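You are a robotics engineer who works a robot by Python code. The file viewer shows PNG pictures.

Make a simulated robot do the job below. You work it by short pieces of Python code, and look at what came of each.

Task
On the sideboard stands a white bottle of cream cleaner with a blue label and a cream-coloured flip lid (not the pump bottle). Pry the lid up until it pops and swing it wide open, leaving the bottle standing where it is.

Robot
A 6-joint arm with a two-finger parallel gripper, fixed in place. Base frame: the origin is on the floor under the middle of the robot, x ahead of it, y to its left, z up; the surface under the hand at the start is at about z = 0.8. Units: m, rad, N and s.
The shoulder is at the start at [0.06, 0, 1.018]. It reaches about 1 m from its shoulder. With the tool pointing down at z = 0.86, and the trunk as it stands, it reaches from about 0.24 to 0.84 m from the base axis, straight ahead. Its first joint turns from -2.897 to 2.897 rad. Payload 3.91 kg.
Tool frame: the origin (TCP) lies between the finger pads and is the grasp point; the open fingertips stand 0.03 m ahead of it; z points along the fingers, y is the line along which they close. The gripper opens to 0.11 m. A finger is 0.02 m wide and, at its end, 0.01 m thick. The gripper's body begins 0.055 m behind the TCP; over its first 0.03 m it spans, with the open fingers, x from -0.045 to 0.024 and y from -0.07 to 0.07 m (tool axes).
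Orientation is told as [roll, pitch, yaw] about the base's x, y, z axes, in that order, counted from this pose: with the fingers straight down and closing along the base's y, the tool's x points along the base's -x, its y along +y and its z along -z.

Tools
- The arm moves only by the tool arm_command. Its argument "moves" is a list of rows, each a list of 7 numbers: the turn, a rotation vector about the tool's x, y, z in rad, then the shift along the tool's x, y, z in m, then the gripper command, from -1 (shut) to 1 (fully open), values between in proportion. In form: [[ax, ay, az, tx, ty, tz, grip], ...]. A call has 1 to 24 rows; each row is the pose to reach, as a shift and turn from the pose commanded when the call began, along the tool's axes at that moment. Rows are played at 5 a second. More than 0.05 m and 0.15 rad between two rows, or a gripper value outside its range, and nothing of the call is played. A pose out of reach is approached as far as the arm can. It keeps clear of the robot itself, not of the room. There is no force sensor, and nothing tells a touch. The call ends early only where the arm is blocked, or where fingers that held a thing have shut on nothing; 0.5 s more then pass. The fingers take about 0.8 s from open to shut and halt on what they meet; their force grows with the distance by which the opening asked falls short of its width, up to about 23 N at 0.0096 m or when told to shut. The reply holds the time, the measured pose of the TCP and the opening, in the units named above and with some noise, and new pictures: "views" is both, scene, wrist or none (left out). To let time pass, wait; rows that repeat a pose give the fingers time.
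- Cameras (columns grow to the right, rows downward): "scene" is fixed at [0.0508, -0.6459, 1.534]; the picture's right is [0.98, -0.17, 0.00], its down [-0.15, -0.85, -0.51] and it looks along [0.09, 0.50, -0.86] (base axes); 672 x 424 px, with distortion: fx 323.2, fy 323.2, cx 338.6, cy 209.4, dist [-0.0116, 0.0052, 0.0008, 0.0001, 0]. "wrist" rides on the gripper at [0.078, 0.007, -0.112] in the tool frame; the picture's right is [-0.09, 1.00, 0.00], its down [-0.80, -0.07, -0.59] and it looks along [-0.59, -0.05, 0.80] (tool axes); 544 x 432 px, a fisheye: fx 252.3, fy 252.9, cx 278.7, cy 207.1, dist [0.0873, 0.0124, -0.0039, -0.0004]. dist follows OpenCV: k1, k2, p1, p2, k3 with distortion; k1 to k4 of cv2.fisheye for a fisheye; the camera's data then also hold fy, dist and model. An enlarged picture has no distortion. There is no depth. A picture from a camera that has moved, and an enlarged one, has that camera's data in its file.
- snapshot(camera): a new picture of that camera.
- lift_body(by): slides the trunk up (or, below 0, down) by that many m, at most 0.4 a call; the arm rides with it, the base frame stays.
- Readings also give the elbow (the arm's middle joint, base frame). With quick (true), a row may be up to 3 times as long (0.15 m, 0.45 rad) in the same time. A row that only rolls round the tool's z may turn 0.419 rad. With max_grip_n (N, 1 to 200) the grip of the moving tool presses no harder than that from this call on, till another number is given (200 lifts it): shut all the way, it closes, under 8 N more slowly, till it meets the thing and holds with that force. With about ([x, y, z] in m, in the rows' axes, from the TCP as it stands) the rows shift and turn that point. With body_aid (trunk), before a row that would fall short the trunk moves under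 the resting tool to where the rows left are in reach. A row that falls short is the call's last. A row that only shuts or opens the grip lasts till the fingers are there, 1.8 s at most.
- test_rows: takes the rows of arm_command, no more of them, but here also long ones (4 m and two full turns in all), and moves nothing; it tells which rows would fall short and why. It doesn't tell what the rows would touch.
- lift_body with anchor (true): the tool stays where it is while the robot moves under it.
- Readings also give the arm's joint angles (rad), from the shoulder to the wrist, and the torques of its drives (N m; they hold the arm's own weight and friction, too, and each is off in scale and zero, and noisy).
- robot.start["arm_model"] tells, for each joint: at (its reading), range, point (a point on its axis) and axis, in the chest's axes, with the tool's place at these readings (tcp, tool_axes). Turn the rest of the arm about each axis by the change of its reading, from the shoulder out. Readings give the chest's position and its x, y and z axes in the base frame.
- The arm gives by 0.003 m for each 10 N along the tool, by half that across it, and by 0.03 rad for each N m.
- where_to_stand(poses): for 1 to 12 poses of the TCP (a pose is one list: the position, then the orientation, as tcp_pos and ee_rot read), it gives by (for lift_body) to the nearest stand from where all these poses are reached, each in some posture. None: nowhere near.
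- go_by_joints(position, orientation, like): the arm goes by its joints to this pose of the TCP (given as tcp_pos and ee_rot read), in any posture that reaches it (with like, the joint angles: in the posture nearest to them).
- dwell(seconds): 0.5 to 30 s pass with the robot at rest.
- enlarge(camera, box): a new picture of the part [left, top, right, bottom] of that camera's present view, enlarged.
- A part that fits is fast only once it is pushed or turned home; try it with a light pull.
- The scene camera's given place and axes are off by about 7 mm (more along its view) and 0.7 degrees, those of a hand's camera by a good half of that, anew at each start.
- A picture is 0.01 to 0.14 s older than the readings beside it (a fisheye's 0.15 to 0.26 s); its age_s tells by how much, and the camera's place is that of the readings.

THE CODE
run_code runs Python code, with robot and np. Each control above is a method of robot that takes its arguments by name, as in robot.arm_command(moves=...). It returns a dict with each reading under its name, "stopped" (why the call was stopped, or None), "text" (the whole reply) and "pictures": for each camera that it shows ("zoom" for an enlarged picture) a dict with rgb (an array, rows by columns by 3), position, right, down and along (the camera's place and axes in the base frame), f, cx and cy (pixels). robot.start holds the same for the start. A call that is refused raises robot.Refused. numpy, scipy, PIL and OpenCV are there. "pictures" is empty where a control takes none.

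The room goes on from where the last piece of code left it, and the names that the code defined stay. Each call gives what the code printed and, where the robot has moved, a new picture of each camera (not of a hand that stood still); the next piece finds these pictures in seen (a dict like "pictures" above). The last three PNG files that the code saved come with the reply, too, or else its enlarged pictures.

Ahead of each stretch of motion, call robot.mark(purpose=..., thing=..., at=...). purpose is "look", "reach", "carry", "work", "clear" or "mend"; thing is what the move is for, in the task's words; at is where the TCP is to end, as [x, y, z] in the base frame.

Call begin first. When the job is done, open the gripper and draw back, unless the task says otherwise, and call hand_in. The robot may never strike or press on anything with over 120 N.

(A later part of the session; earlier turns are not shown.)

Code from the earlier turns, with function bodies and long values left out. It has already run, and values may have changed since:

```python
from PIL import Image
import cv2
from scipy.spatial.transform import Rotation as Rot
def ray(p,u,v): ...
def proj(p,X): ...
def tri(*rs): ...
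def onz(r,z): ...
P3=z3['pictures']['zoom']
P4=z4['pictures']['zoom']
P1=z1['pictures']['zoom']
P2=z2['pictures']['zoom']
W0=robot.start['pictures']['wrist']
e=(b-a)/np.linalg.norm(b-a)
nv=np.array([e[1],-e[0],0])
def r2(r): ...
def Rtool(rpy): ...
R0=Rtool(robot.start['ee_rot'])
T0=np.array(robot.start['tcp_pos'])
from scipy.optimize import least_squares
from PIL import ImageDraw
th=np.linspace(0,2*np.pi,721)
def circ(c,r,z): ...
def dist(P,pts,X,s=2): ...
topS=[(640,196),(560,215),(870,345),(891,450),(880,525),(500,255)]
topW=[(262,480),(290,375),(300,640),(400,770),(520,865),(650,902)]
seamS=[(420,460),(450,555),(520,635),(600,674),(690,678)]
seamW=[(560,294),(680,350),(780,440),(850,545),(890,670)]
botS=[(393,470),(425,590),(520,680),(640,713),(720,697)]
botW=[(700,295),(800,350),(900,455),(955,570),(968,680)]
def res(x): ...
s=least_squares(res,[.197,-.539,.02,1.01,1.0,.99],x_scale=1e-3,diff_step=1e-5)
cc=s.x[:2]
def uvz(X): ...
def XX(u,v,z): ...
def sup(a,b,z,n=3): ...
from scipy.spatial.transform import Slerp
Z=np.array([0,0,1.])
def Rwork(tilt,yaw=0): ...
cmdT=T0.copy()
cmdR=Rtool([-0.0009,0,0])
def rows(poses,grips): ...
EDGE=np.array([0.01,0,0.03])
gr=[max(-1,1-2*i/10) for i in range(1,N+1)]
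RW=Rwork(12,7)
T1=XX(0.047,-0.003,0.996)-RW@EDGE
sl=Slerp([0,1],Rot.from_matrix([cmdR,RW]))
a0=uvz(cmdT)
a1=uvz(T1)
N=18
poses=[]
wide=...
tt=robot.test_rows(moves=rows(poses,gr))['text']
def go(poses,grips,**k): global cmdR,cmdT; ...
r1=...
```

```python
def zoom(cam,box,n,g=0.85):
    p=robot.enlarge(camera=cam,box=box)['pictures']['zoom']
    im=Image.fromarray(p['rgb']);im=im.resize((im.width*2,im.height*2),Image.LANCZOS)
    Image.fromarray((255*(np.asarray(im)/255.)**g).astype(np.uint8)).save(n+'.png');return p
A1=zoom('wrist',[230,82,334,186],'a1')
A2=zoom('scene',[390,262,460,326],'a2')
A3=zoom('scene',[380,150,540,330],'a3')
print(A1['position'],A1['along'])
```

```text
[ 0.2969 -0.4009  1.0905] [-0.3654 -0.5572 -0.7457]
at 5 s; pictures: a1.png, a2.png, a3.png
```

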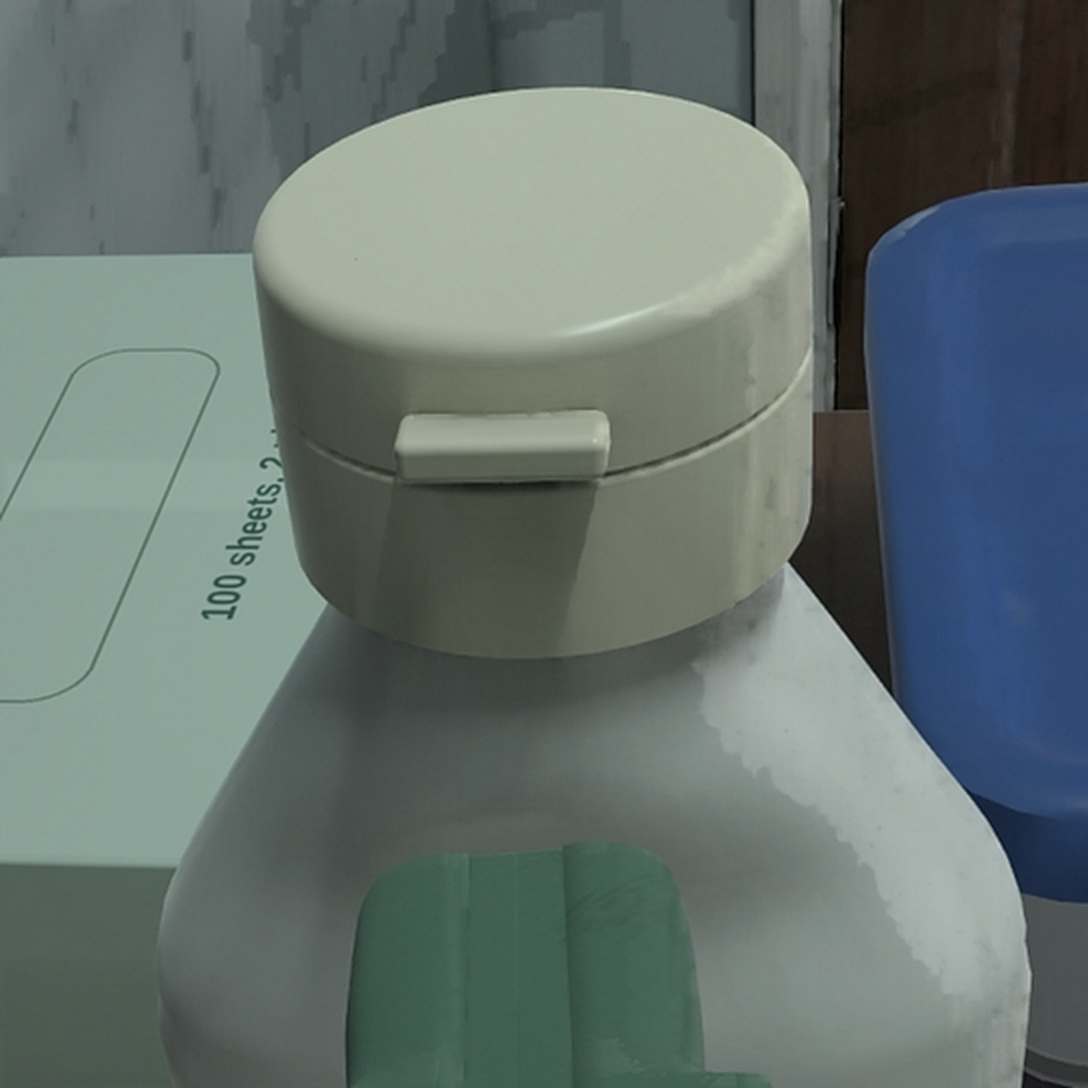

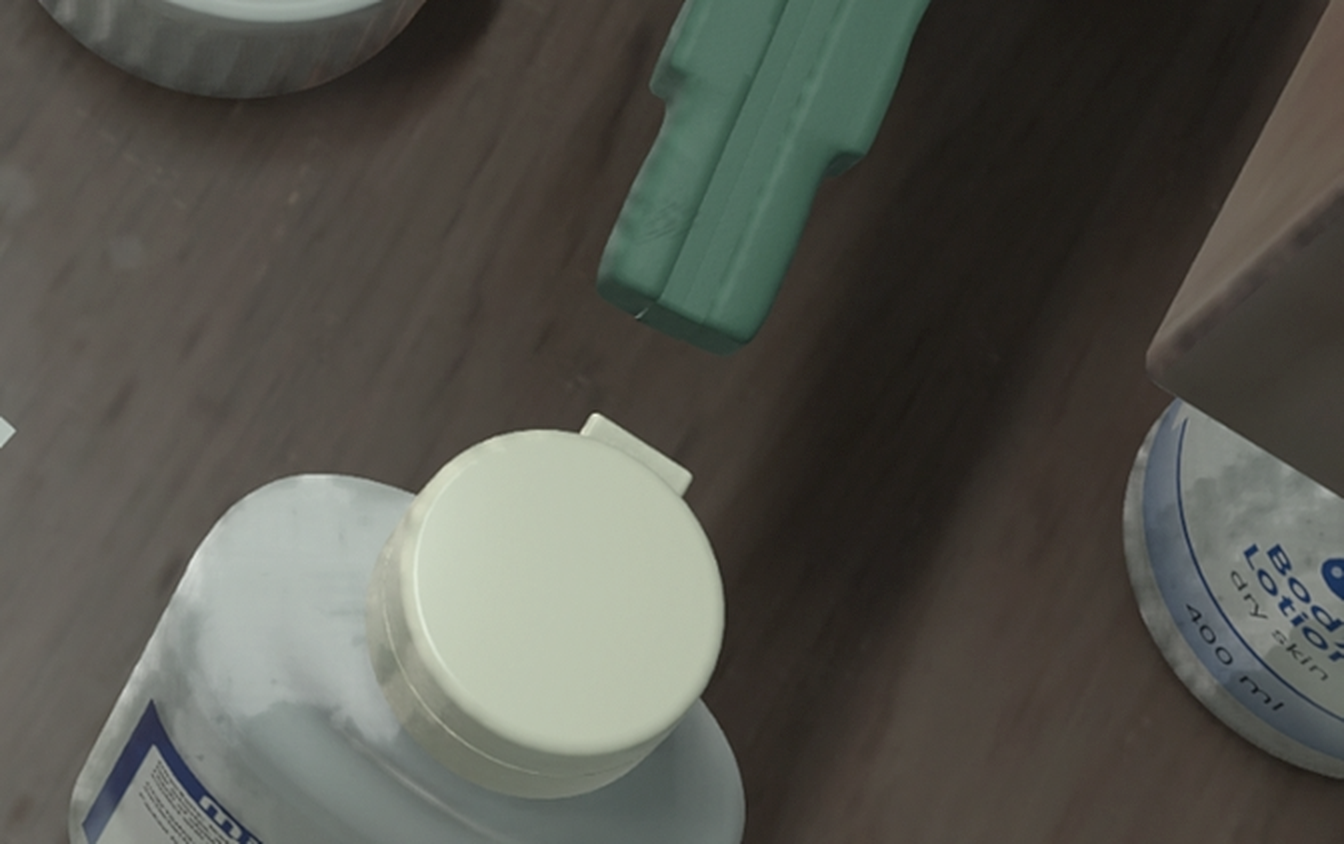

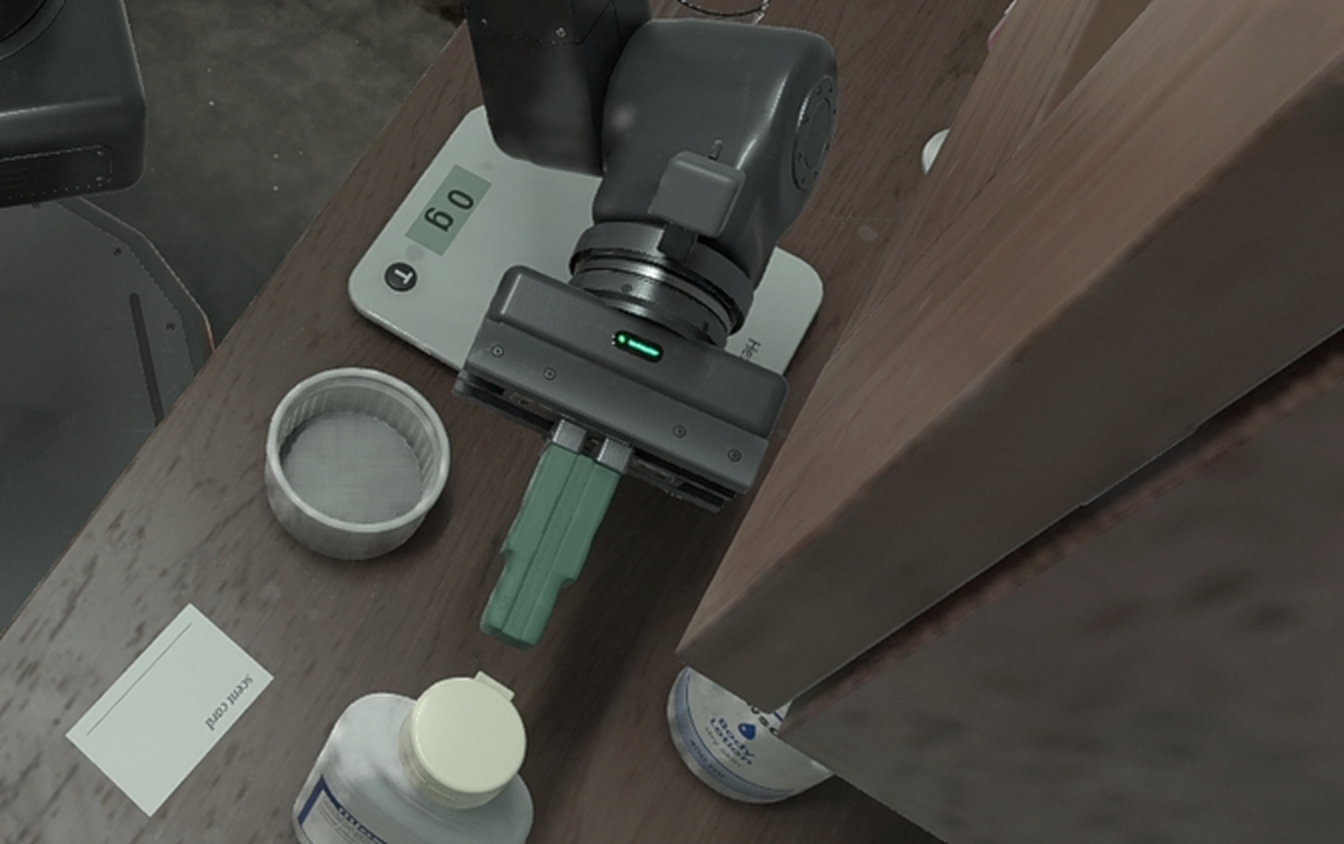

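```python
def t2(Pa,a,Pb,b):
    X,er=tri(ray(Pa,a[0]/2,a[1]/2),ray(Pb,b[0]/2,b[1]/2));return uvz(X),round(er[0],4)
print('lip top outer A',t2(A2,(596,414),A1,(604,447)))
print('lip top outer B',t2(A2,(691,476),A1,(398,451)))
print('tip edge',t2(A2,(680,313),A1,(516,852)))
Tm=np.array(r1['tcp_pos']);Rm=Rtool(r1['ee_rot'])
print('tip edge fk',uvz(Tm+Rm@EDGE),proj(A1,Tm+Rm@EDGE)*2,proj(A2,Tm+Rm@EDGE)*2)
print('wrist-wrist A',t2(P4,(922,752),A1,(604,447)),'B',t2(P4,(856,893),A1,(398,451)))
seamA=[(302,440),(350,464),(395,476),(610,477),(700,448),(770,408),(806,365)]
botA=[(310,585),(400,640),(520,658),(650,642),(760,590),(805,535)]
topA=[(300,168),(420,108),(570,87),(700,103),(780,150)]
def res(x):
    c=x[:2];r=x[2];c2=c+x[6]*nv[:2]
    return np.r_[dist(P3,topS,circ(c2,r-.0008,x[3])),dist(A1,topA,circ(c,r-.0012,x[3])),dist(P3,seamS,circ(c2,r,x[4])),dist(A1,seamA,circ(c,r,x[4])),dist(P3,botS,circ(c2,r,x[5])),dist(A1,botA,circ(c,r,x[5]))]
s=least_squares(res,[.197,-.539,.02,1.01,1.0,.99,0.001],x_scale=1e-3,diff_step=1e-5);print(s.x,np.abs(s.fun).max(),uvz(np.r_[s.x[:2],0]))
```

```text
lip top outer A (array([ 0.0224, -0.0089,  1.008 ]), 0.0016)
lip top outer B (array([0.0221, 0.0046, 1.0079]), 0.0013)
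tip edge (array([ 0.0461, -0.0049,  0.9934]), 0.001)
tip edge fk [ 0.0483 -0.0044  0.9951] [[485.6295 852.7231]] [[687.34   293.5158]]
wrist-wrist A (array([ 0.0263, -0.0098,  1.0108]), 0.0013) B (array([0.0258, 0.0036, 1.0105]), 0.0012)
[ 0.1941 -0.5375  0.0201  1.0137  1.0032  0.9896  0.0027] 5.134800726164778 [-0.0009 -0.0035  0.    ]
at 5 s; pictures: none, as the robot has not moved
```

```python
# edge position in the camera-pair's coordinates -> commanded TCP
edge0=np.array([0.0461,-0.0049,0.9934]);cmd0=cmdT.copy()
def pose_edge(u,v,z,R=None):
    R=RW if R is None else R
    E=cmd0+RW@EDGE+XX(u,v,z)-XX(*edge0)
    return (E-R@EDGE,R)
tgt=np.array([0.0198,-0.0025,1.0005])
ps=[pose_edge(*(edge0+(tgt-edge0)*q)) for q in (0.25,0.58,0.83,0.96,1)]
robot.mark(purpose='reach',thing='lip of the flip lid',at=list(map(float,ps[-1][0])))
r2=go(ps,-1,views='none')
B1=zoom('wrist',[230,105,334,209],'b1')
B2=zoom('scene',[390,262,460,326],'b2')
```

```text
time: 6.1
tcp_pos: [0.2291, -0.498, 0.9986]
ee_rot: [0.01, 1.361, 0.922]
grip_width: 0.0
joint angles: [0.871, 0.789, 0.0, 1.88, -1.663, 1.288, -0.483]
joint torques: [0.11, -19.25, -0.06, -3.67, -0.35, 1.09, -0.04]
elbow: [0.2339, -0.208, 1.3562]
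joints allow a turn about the tool's z of: [3.491, -2.443]
trunk travel left (down, up): [-0.433, 0.107]
chest position: [0.0006, -0.0019, 1.017]
chest axes: [[1.0, 0.0, -0.0005], [0.0, 1.0, 0.0014], [0.0005, -0.0014, 1.0]]
stopped None cmd [ 0.2306 -0.4993  0.9996] err [-0.0015  0.0013 -0.001 ] [ 0.0002 -0.0003 -0.0022]
at 6 s; pictures: scene, wrist, b1.png, b2.png
```

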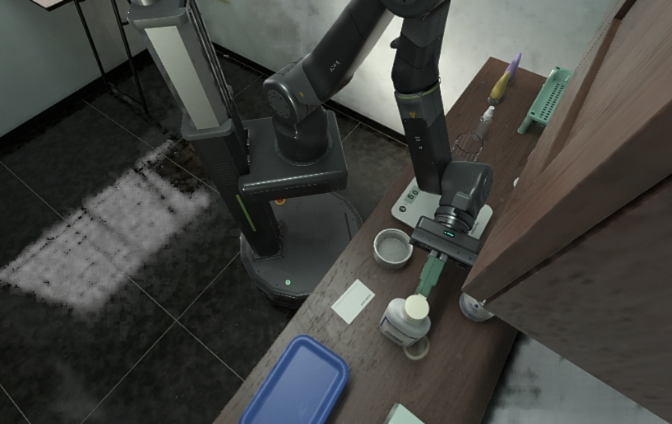

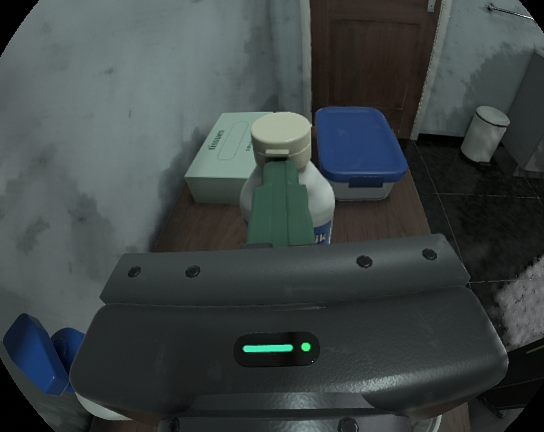

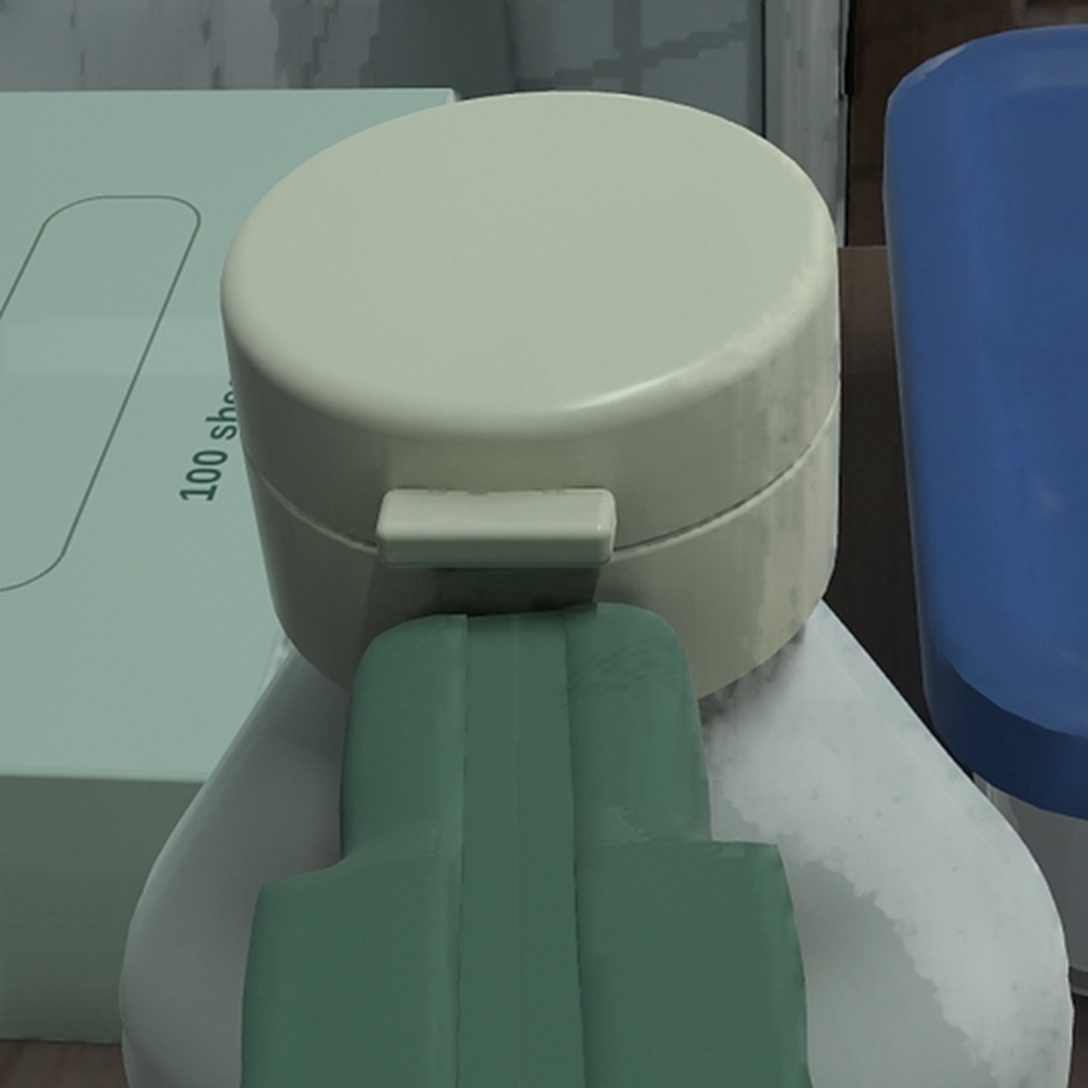

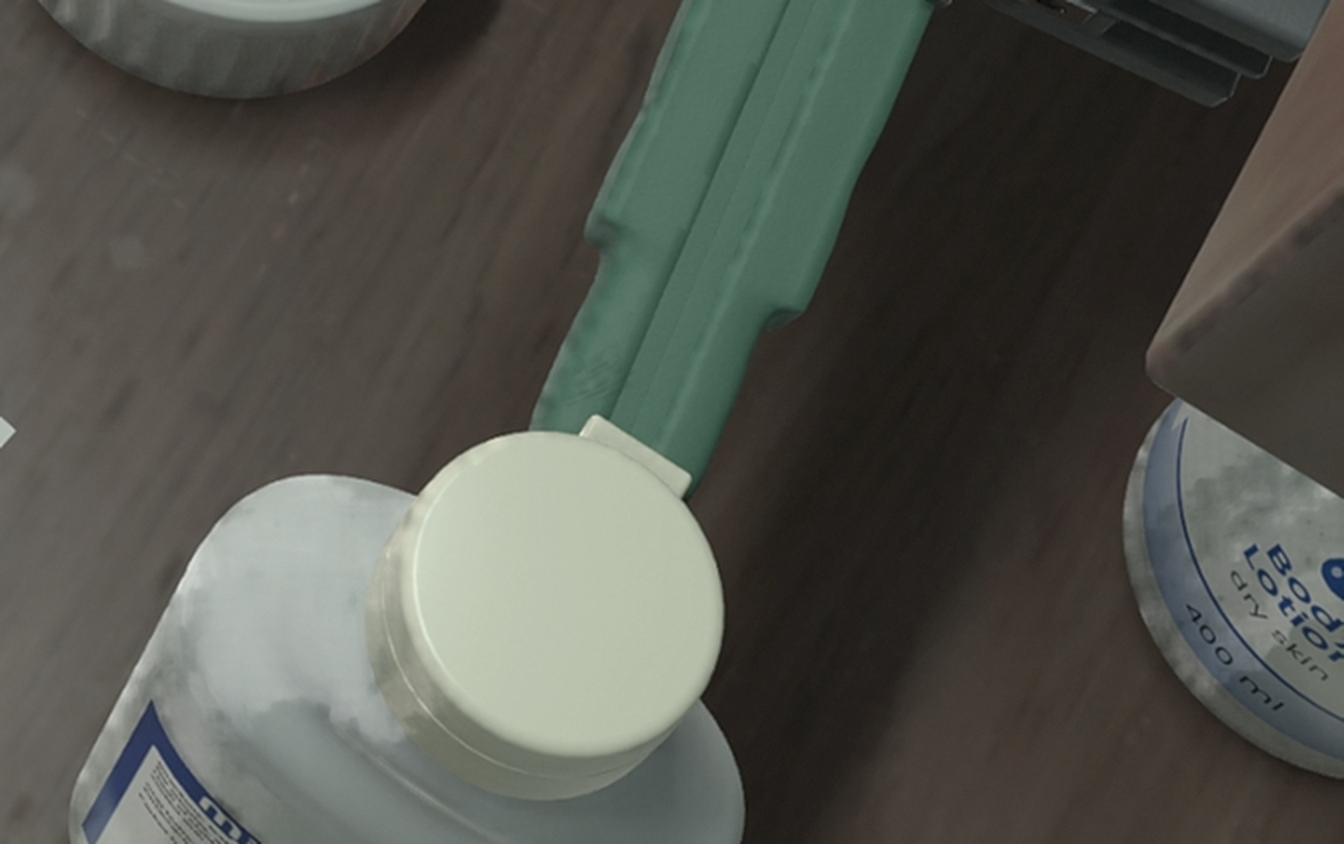

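```python
B3=zoom('scene',[360,275,460,375],'b3')
ps=[pose_edge(0.0200,-0.0018,z) for z in (1.0025,1.004,1.0055,1.007,1.0085,1.010,1.0115)]
robot.mark(purpose='work',thing='flip lid of the cream cleaner bottle',at=list(map(float,ps[-1][0])))
r3=go(ps,-1,views='none')
C1=zoom('wrist',[230,105,334,209],'c1')
C3=zoom('scene',[360,275,460,375],'c3')
```

```text
time: 7.8
tcp_pos: [0.2308, -0.4986, 1.0096]
ee_rot: [0.008, 1.361, 0.919]
grip_width: 0.0
joint angles: [0.869, 0.766, 0.0, 1.874, -1.653, 1.288, -0.511]
joint torques: [0.09, -18.27, -0.05, -3.85, -0.35, 1.14, -0.03]
elbow: [0.2286, -0.1994, 1.3641]
joints allow a turn about the tool's z of: [3.491, -2.443]
trunk travel left (down, up): [-0.433, 0.107]
chest position: [0.0007, -0.0018, 1.017]
chest axes: [[1.0, 0.0001, -0.0006], [-0.0001, 1.0, 0.0013], [0.0006, -0.0013, 1.0]]
stopped None cmd [ 0.2313 -0.4997  1.0106] err [-0.0005  0.0011 -0.001 ] [-0.0007 -0.0004 -0.0015]
at 8 s; pictures: scene, wrist, b3.png, c1.png, c3.png
```

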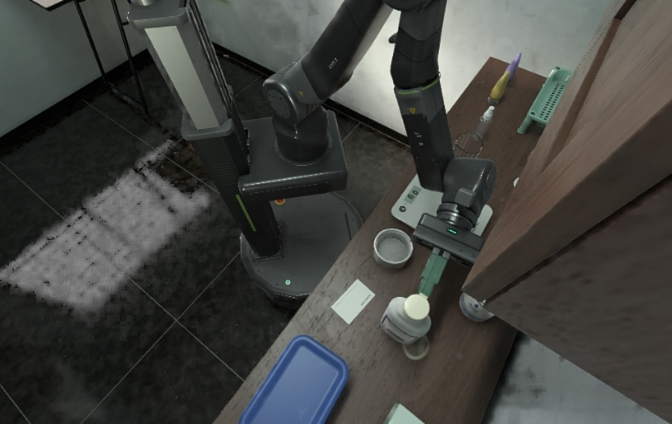

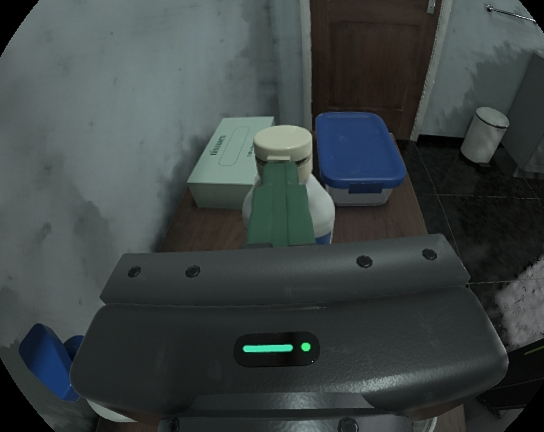

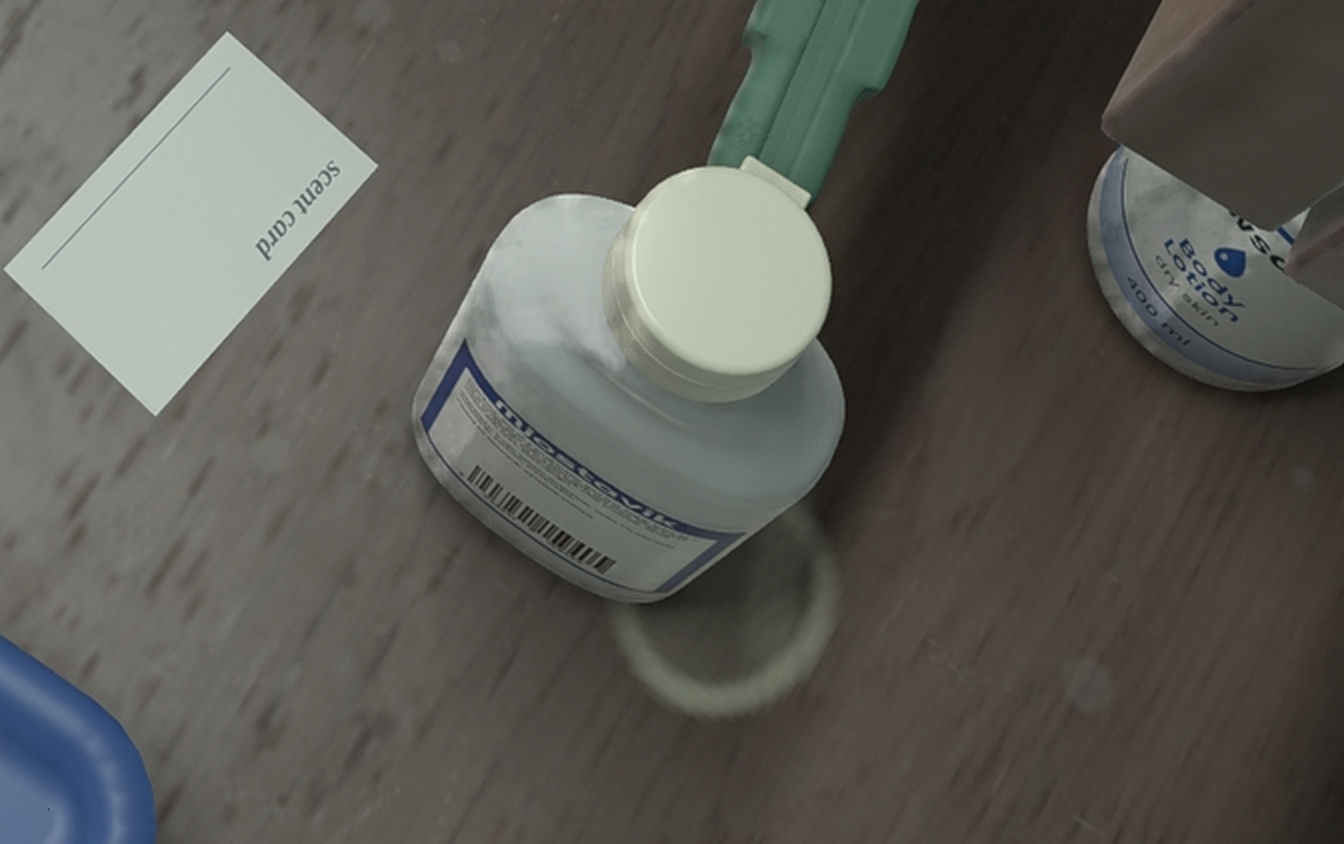

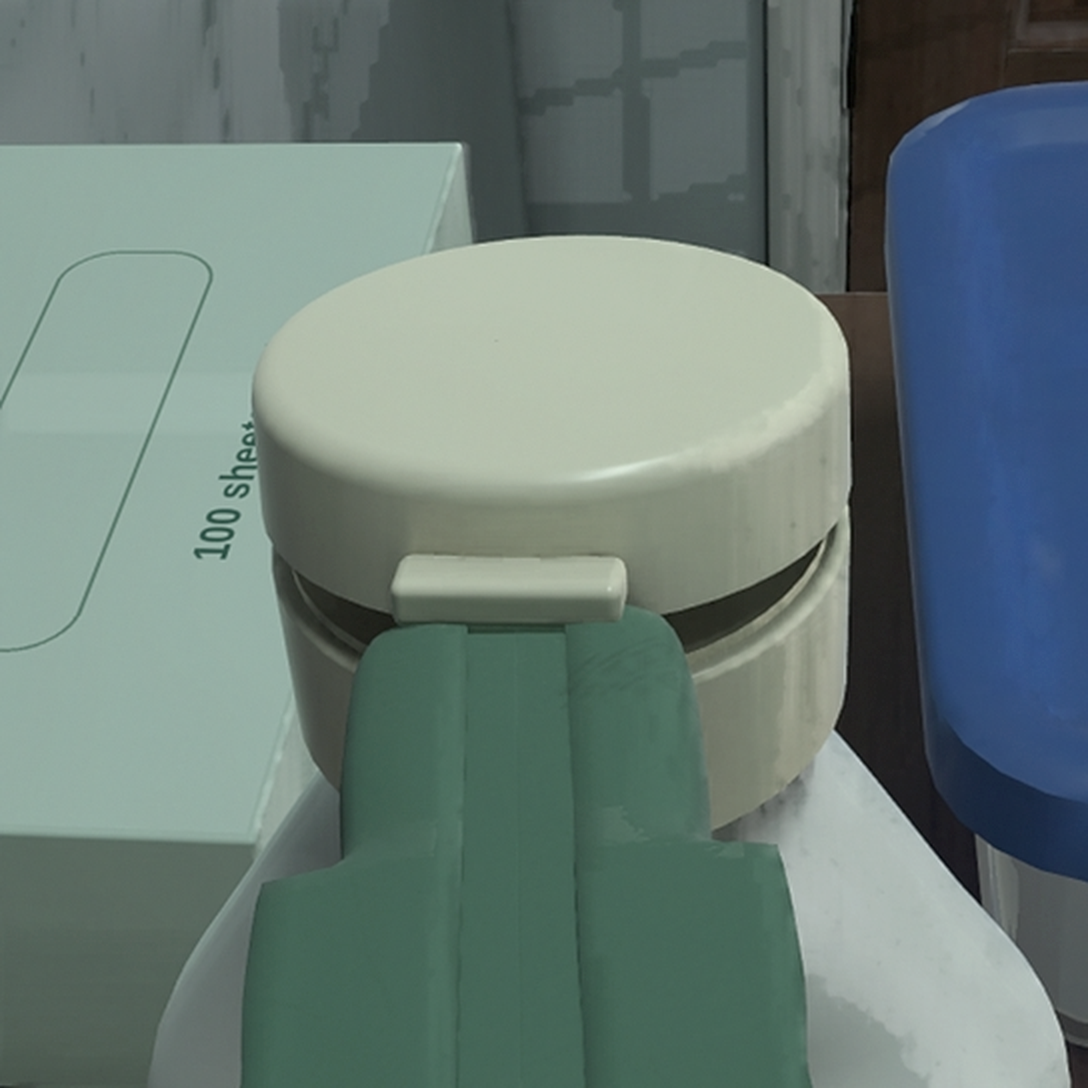

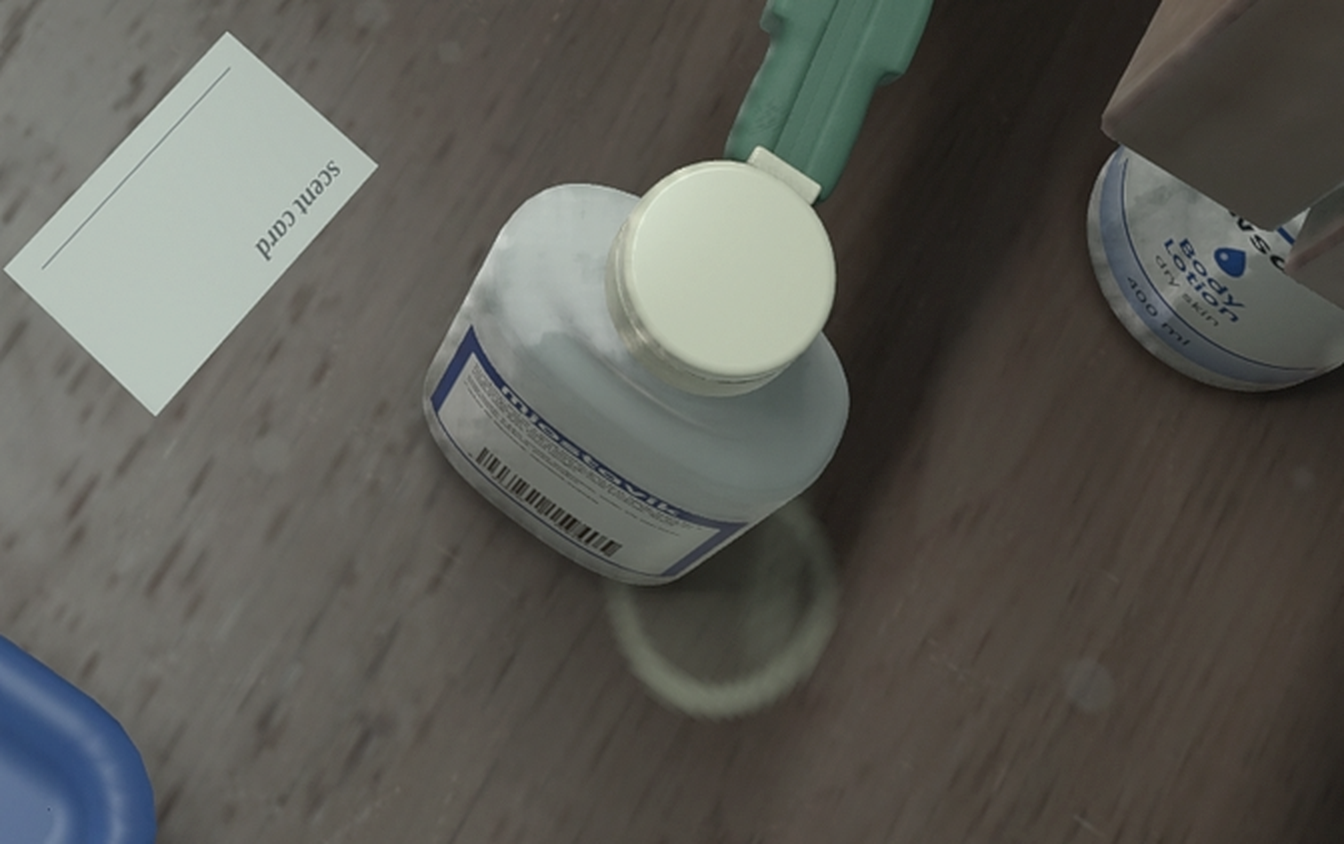

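```python
C2=zoom('wrist',[250,135,316,185],'c2',0.6)
C4=zoom('scene',[390,262,460,326],'c4')
def shift(Pa,Pb,x,y,h=18,m=30):
    a=cv2.cvtColor(Pa['rgb'],cv2.COLOR_RGB2GRAY);b=cv2.cvtColor(Pb['rgb'],cv2.COLOR_RGB2GRAY)
    a=cv2.resize(a,None,fx=2,fy=2,interpolation=cv2.INTER_CUBIC);b=cv2.resize(b,None,fx=2,fy=2,interpolation=cv2.INTER_CUBIC)
    r=cv2.matchTemplate(b[y-h-m:y+h+m,x-h-m:x+h+m],a[y-h:y+h,x-h:x+h],cv2.TM_CCOEFF_NORMED);_,mx,_,l=cv2.minMaxLoc(r)
    return l[0]-m,l[1]-m,mx
def bottle_shift(Pb):
    for x,y,z in [(478,478,.83),(606,563,.83),(428,425,.815),(466,352,.92),(728,538,.92),(715,400,.99)]:
        dx,dy,mx=shift(P1,Pb,x,y);print((x,y,z),dx,dy,round(mx,2),uvz(onz(ray(Pb,(x+dx)/2,(y+dy)/2),z))-uvz(onz(ray(P1,x/2,y/2),z)))
bottle_shift(C3)
print('lipA',t2(C3,(759,147),C1,(621,589)),'lipB',t2(C3,(821,188),C1,(394,591)))
```

```text
(478, 478, 0.83) 8 -19 0.93 [ 0.005  -0.0006  0.    ]
(606, 563, 0.83) 7 -17 0.93 [ 0.0044 -0.0005  0.    ]
(428, 425, 0.815) 9 -20 0.91 [ 0.0055 -0.0006  0.    ]
(466, 352, 0.92) 6 -14 0.97 [ 0.0033 -0.0004  0.    ]
(728, 538, 0.92) 2 -10 0.97 [ 0.002  -0.0006  0.    ]
(715, 400, 0.99) 18 -27 0.82 [0.0065 0.0005 0.    ]
lipA (array([ 0.0224, -0.0075,  1.0146]), 0.0007) lipB (array([0.0222, 0.0063, 1.0144]), 0.0004)
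at 8 s; pictures: c2.png, c4.png
```

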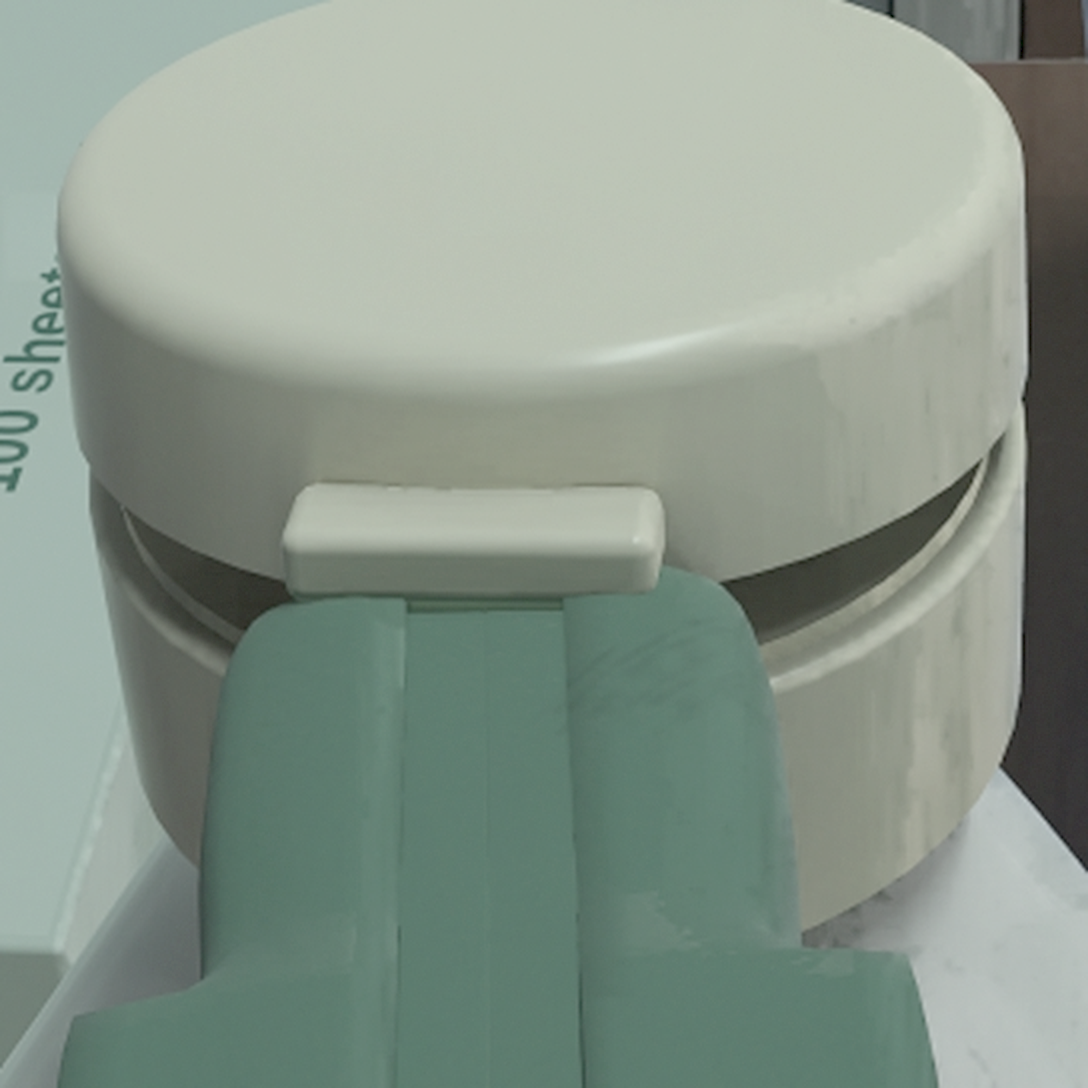

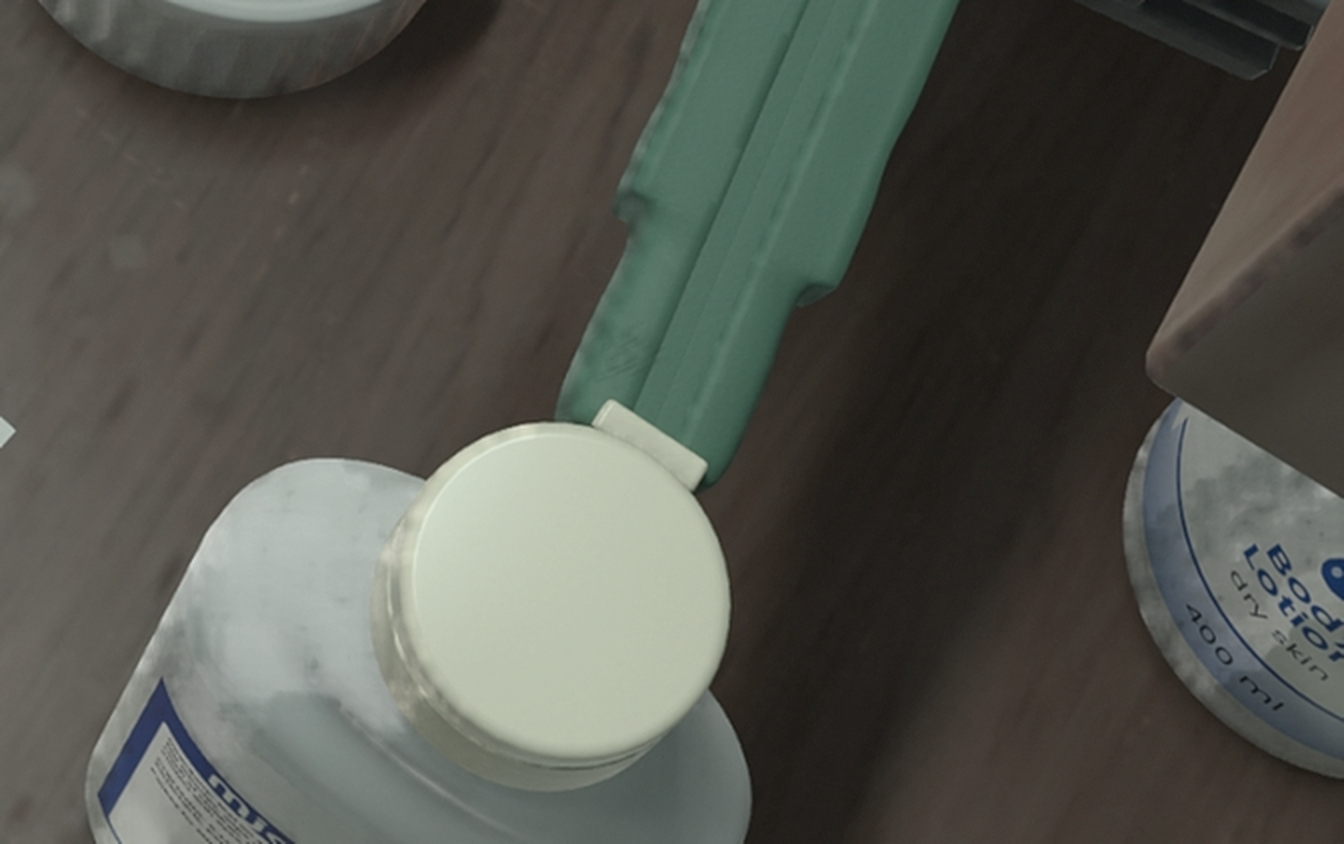

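```python
ps=[pose_edge(u,-0.0018,z,Rwork(t,7)) for u,z,t in [(0.0202,1.0132,13),(0.0203,1.0152,14.5),(0.0203,1.0174,16),(0.0201,1.0197,17.5),(0.0197,1.022,19)]]
robot.mark(purpose='work',thing='flip lid of the cream cleaner bottle',at=list(map(float,ps[-1][0])))
r4=go(ps,-1,views='none')
D1=zoom('wrist',[230,115,334,219],'d1')
D3=zoom('scene',[360,275,460,375],'d3')
bottle_shift(D3)
```

```text
time: 9.1
tcp_pos: [0.2308, -0.4997, 1.0242]
ee_rot: [0.008, 1.24, 0.92]
grip_width: 0.0
joint angles: [0.871, 0.691, 0.0, 1.855, -1.552, 1.18, -0.637]
joint torques: [0.33, -17.58, 0.05, -4.37, -0.41, 0.86, -0.06]
elbow: [0.2123, -0.1804, 1.3764]
joints allow a turn about the tool's z of: [3.491, -2.269]
trunk travel left (down, up): [-0.433, 0.107]
chest position: [0.0005, -0.0017, 1.017]
chest axes: [[1.0, 0.0, -0.0004], [0.0, 1.0, 0.0012], [0.0004, -0.0012, 1.0]]
stopped None cmd [ 0.2312 -0.4997  1.0249] err [-0.0004  0.     -0.0007] [-0.      0.0008 -0.0027]
(478, 478, 0.83) 9 -20 0.95 [ 0.0053 -0.0006  0.    ]
(606, 563, 0.83) 7 -18 0.98 [ 0.0046 -0.0006  0.    ]
(428, 425, 0.815) 10 -21 0.92 [ 0.0059 -0.0005  0.    ]
(466, 352, 0.92) 8 -17 0.98 [ 0.0041 -0.0004  0.    ]
(728, 538, 0.92) 5 -14 0.97 [ 0.0031 -0.0004  0.    ]
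(715, 400, 0.99) 10 -28 0.81 [ 0.0058 -0.0009  0.    ]
at 9 s; pictures: scene, wrist, d1.png, d3.png
```

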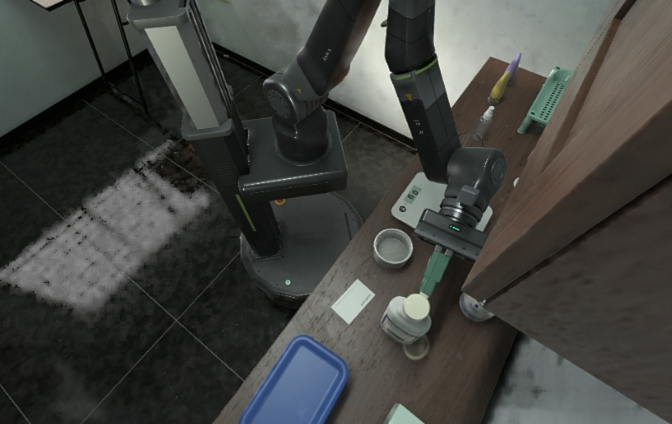

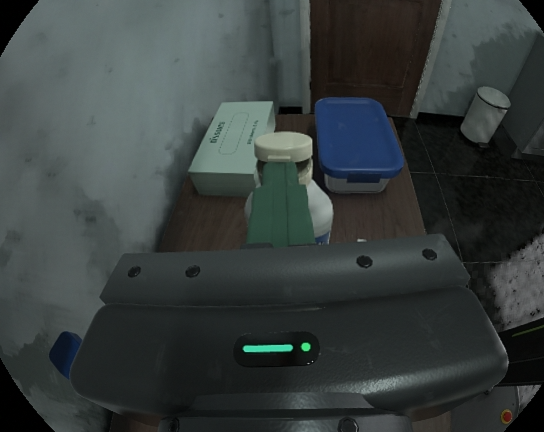

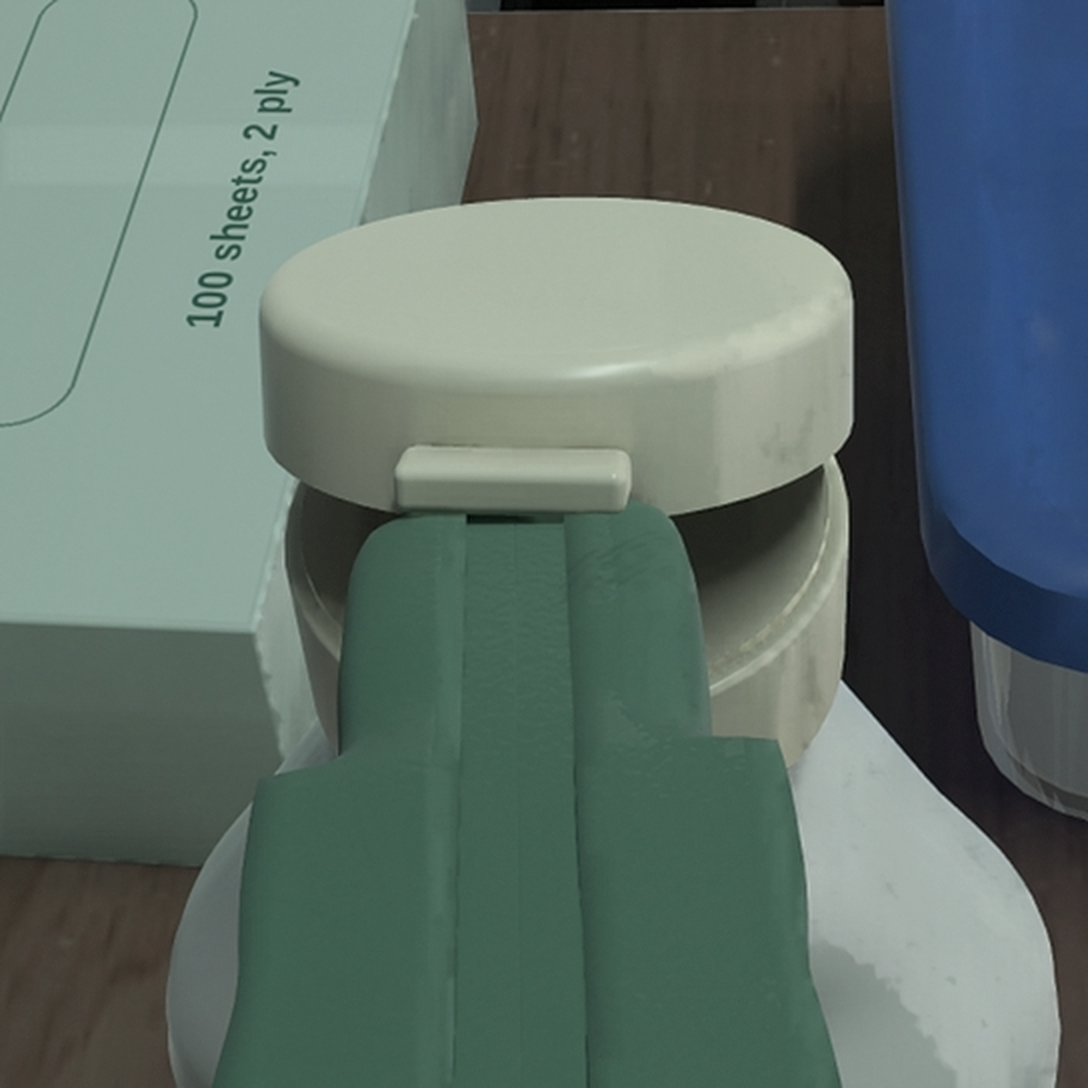

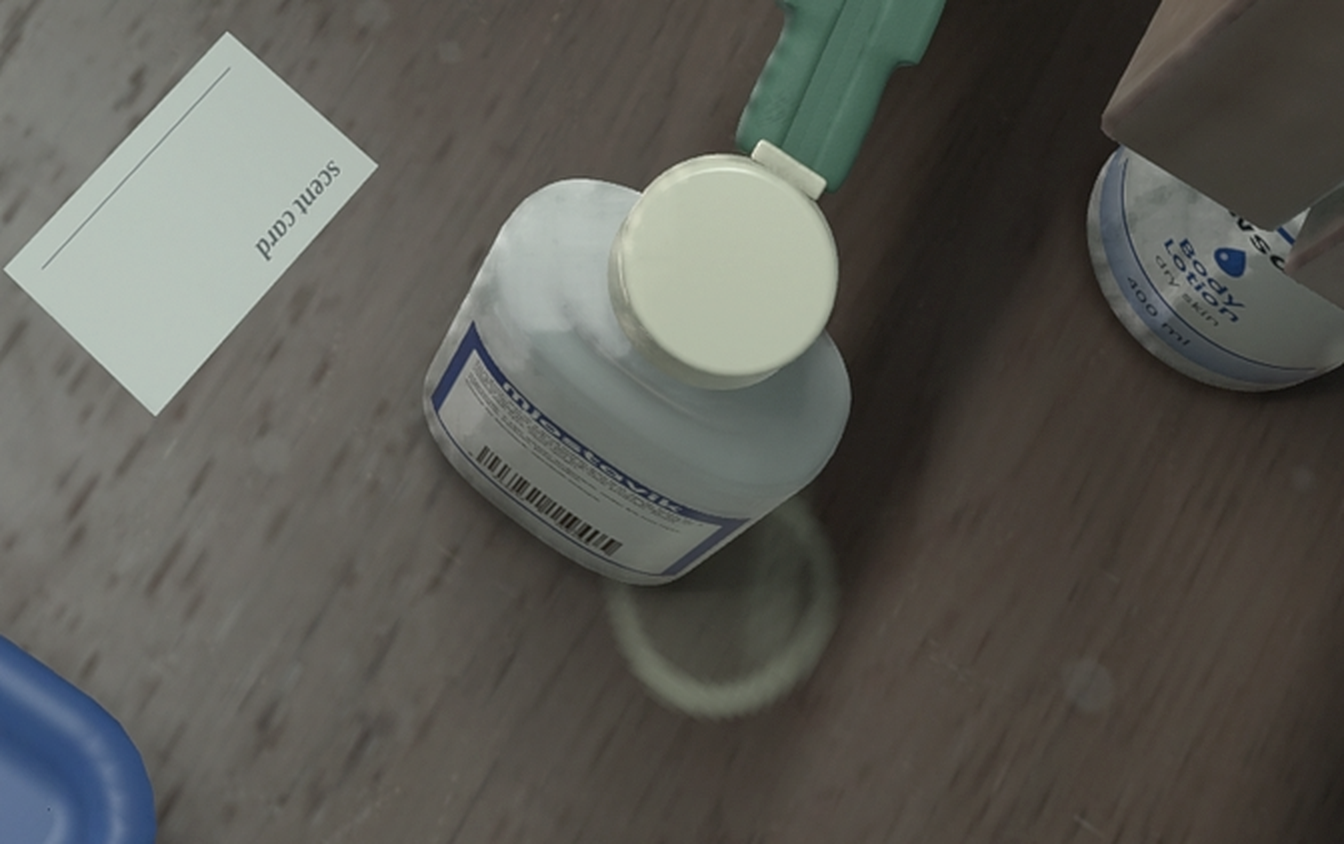

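```python
ps=[]
for a,uh in [(32,-0.0172),(39,-0.0165),(47,-0.016),(55,-0.016),(63,-0.016),(71,-0.016),(79,-0.016),(87,-0.016),(94,-0.016),(100,-0.016)]:
    ps.append(pose_edge(uh+0.001+0.0413*np.cos(np.radians(a)),-0.0022,1.003+0.0413*np.sin(np.radians(a)),Rwork(19,7)))
robot.mark(purpose='work',thing='flip lid of the cream cleaner bottle',at=list(map(float,ps[-1][0])))
r5=go(ps,-1,views='none')
E1=zoom('wrist',[220,115,344,239],'e1')
E3=zoom('scene',[360,275,460,375],'e3')
bottle_shift(E3)
```

```text
time: 11.4
tcp_pos: [0.202, -0.529, 1.0471]
ee_rot: [0.007, 1.24, 0.92]
grip_width: 0.0
joint angles: [0.969, 0.656, 0.0, 1.826, -1.602, 1.122, -0.705]
joint torques: [0.02, -17.56, 0.02, -4.94, -0.58, 0.88, -0.02]
elbow: [0.1844, -0.1836, 1.3899]
joints allow a turn about the tool's z of: [3.665, -2.269]
trunk travel left (down, up): [-0.433, 0.107]
chest position: [0.0004, -0.002, 1.017]
chest axes: [[1.0, 0.0, -0.0003], [0.0, 1.0, 0.0015], [0.0003, -0.0015, 1.0]]
stopped None cmd [ 0.2014 -0.5292  1.0466] err [0.0006 0.0002 0.0005] [ 0.001   0.0008 -0.0027]
(478, 478, 0.83) 10 -22 0.96 [ 0.0059 -0.0006  0.    ]
(606, 563, 0.83) 8 -20 0.98 [ 0.0051 -0.0006  0.    ]
(428, 425, 0.815) 11 -22 0.94 [ 0.0062 -0.0005  0.    ]
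(466, 352, 0.92) 12 -24 0.97 [ 0.0059 -0.0004  0.    ]
(728, 538, 0.92) 10 -21 0.95 [ 0.005  -0.0002  0.    ]
(715, 400, 0.99) 29 30 0.61 [-0.0018  0.0072  0.    ]
at 11 s; pictures: scene, wrist, e1.png, e3.png
```

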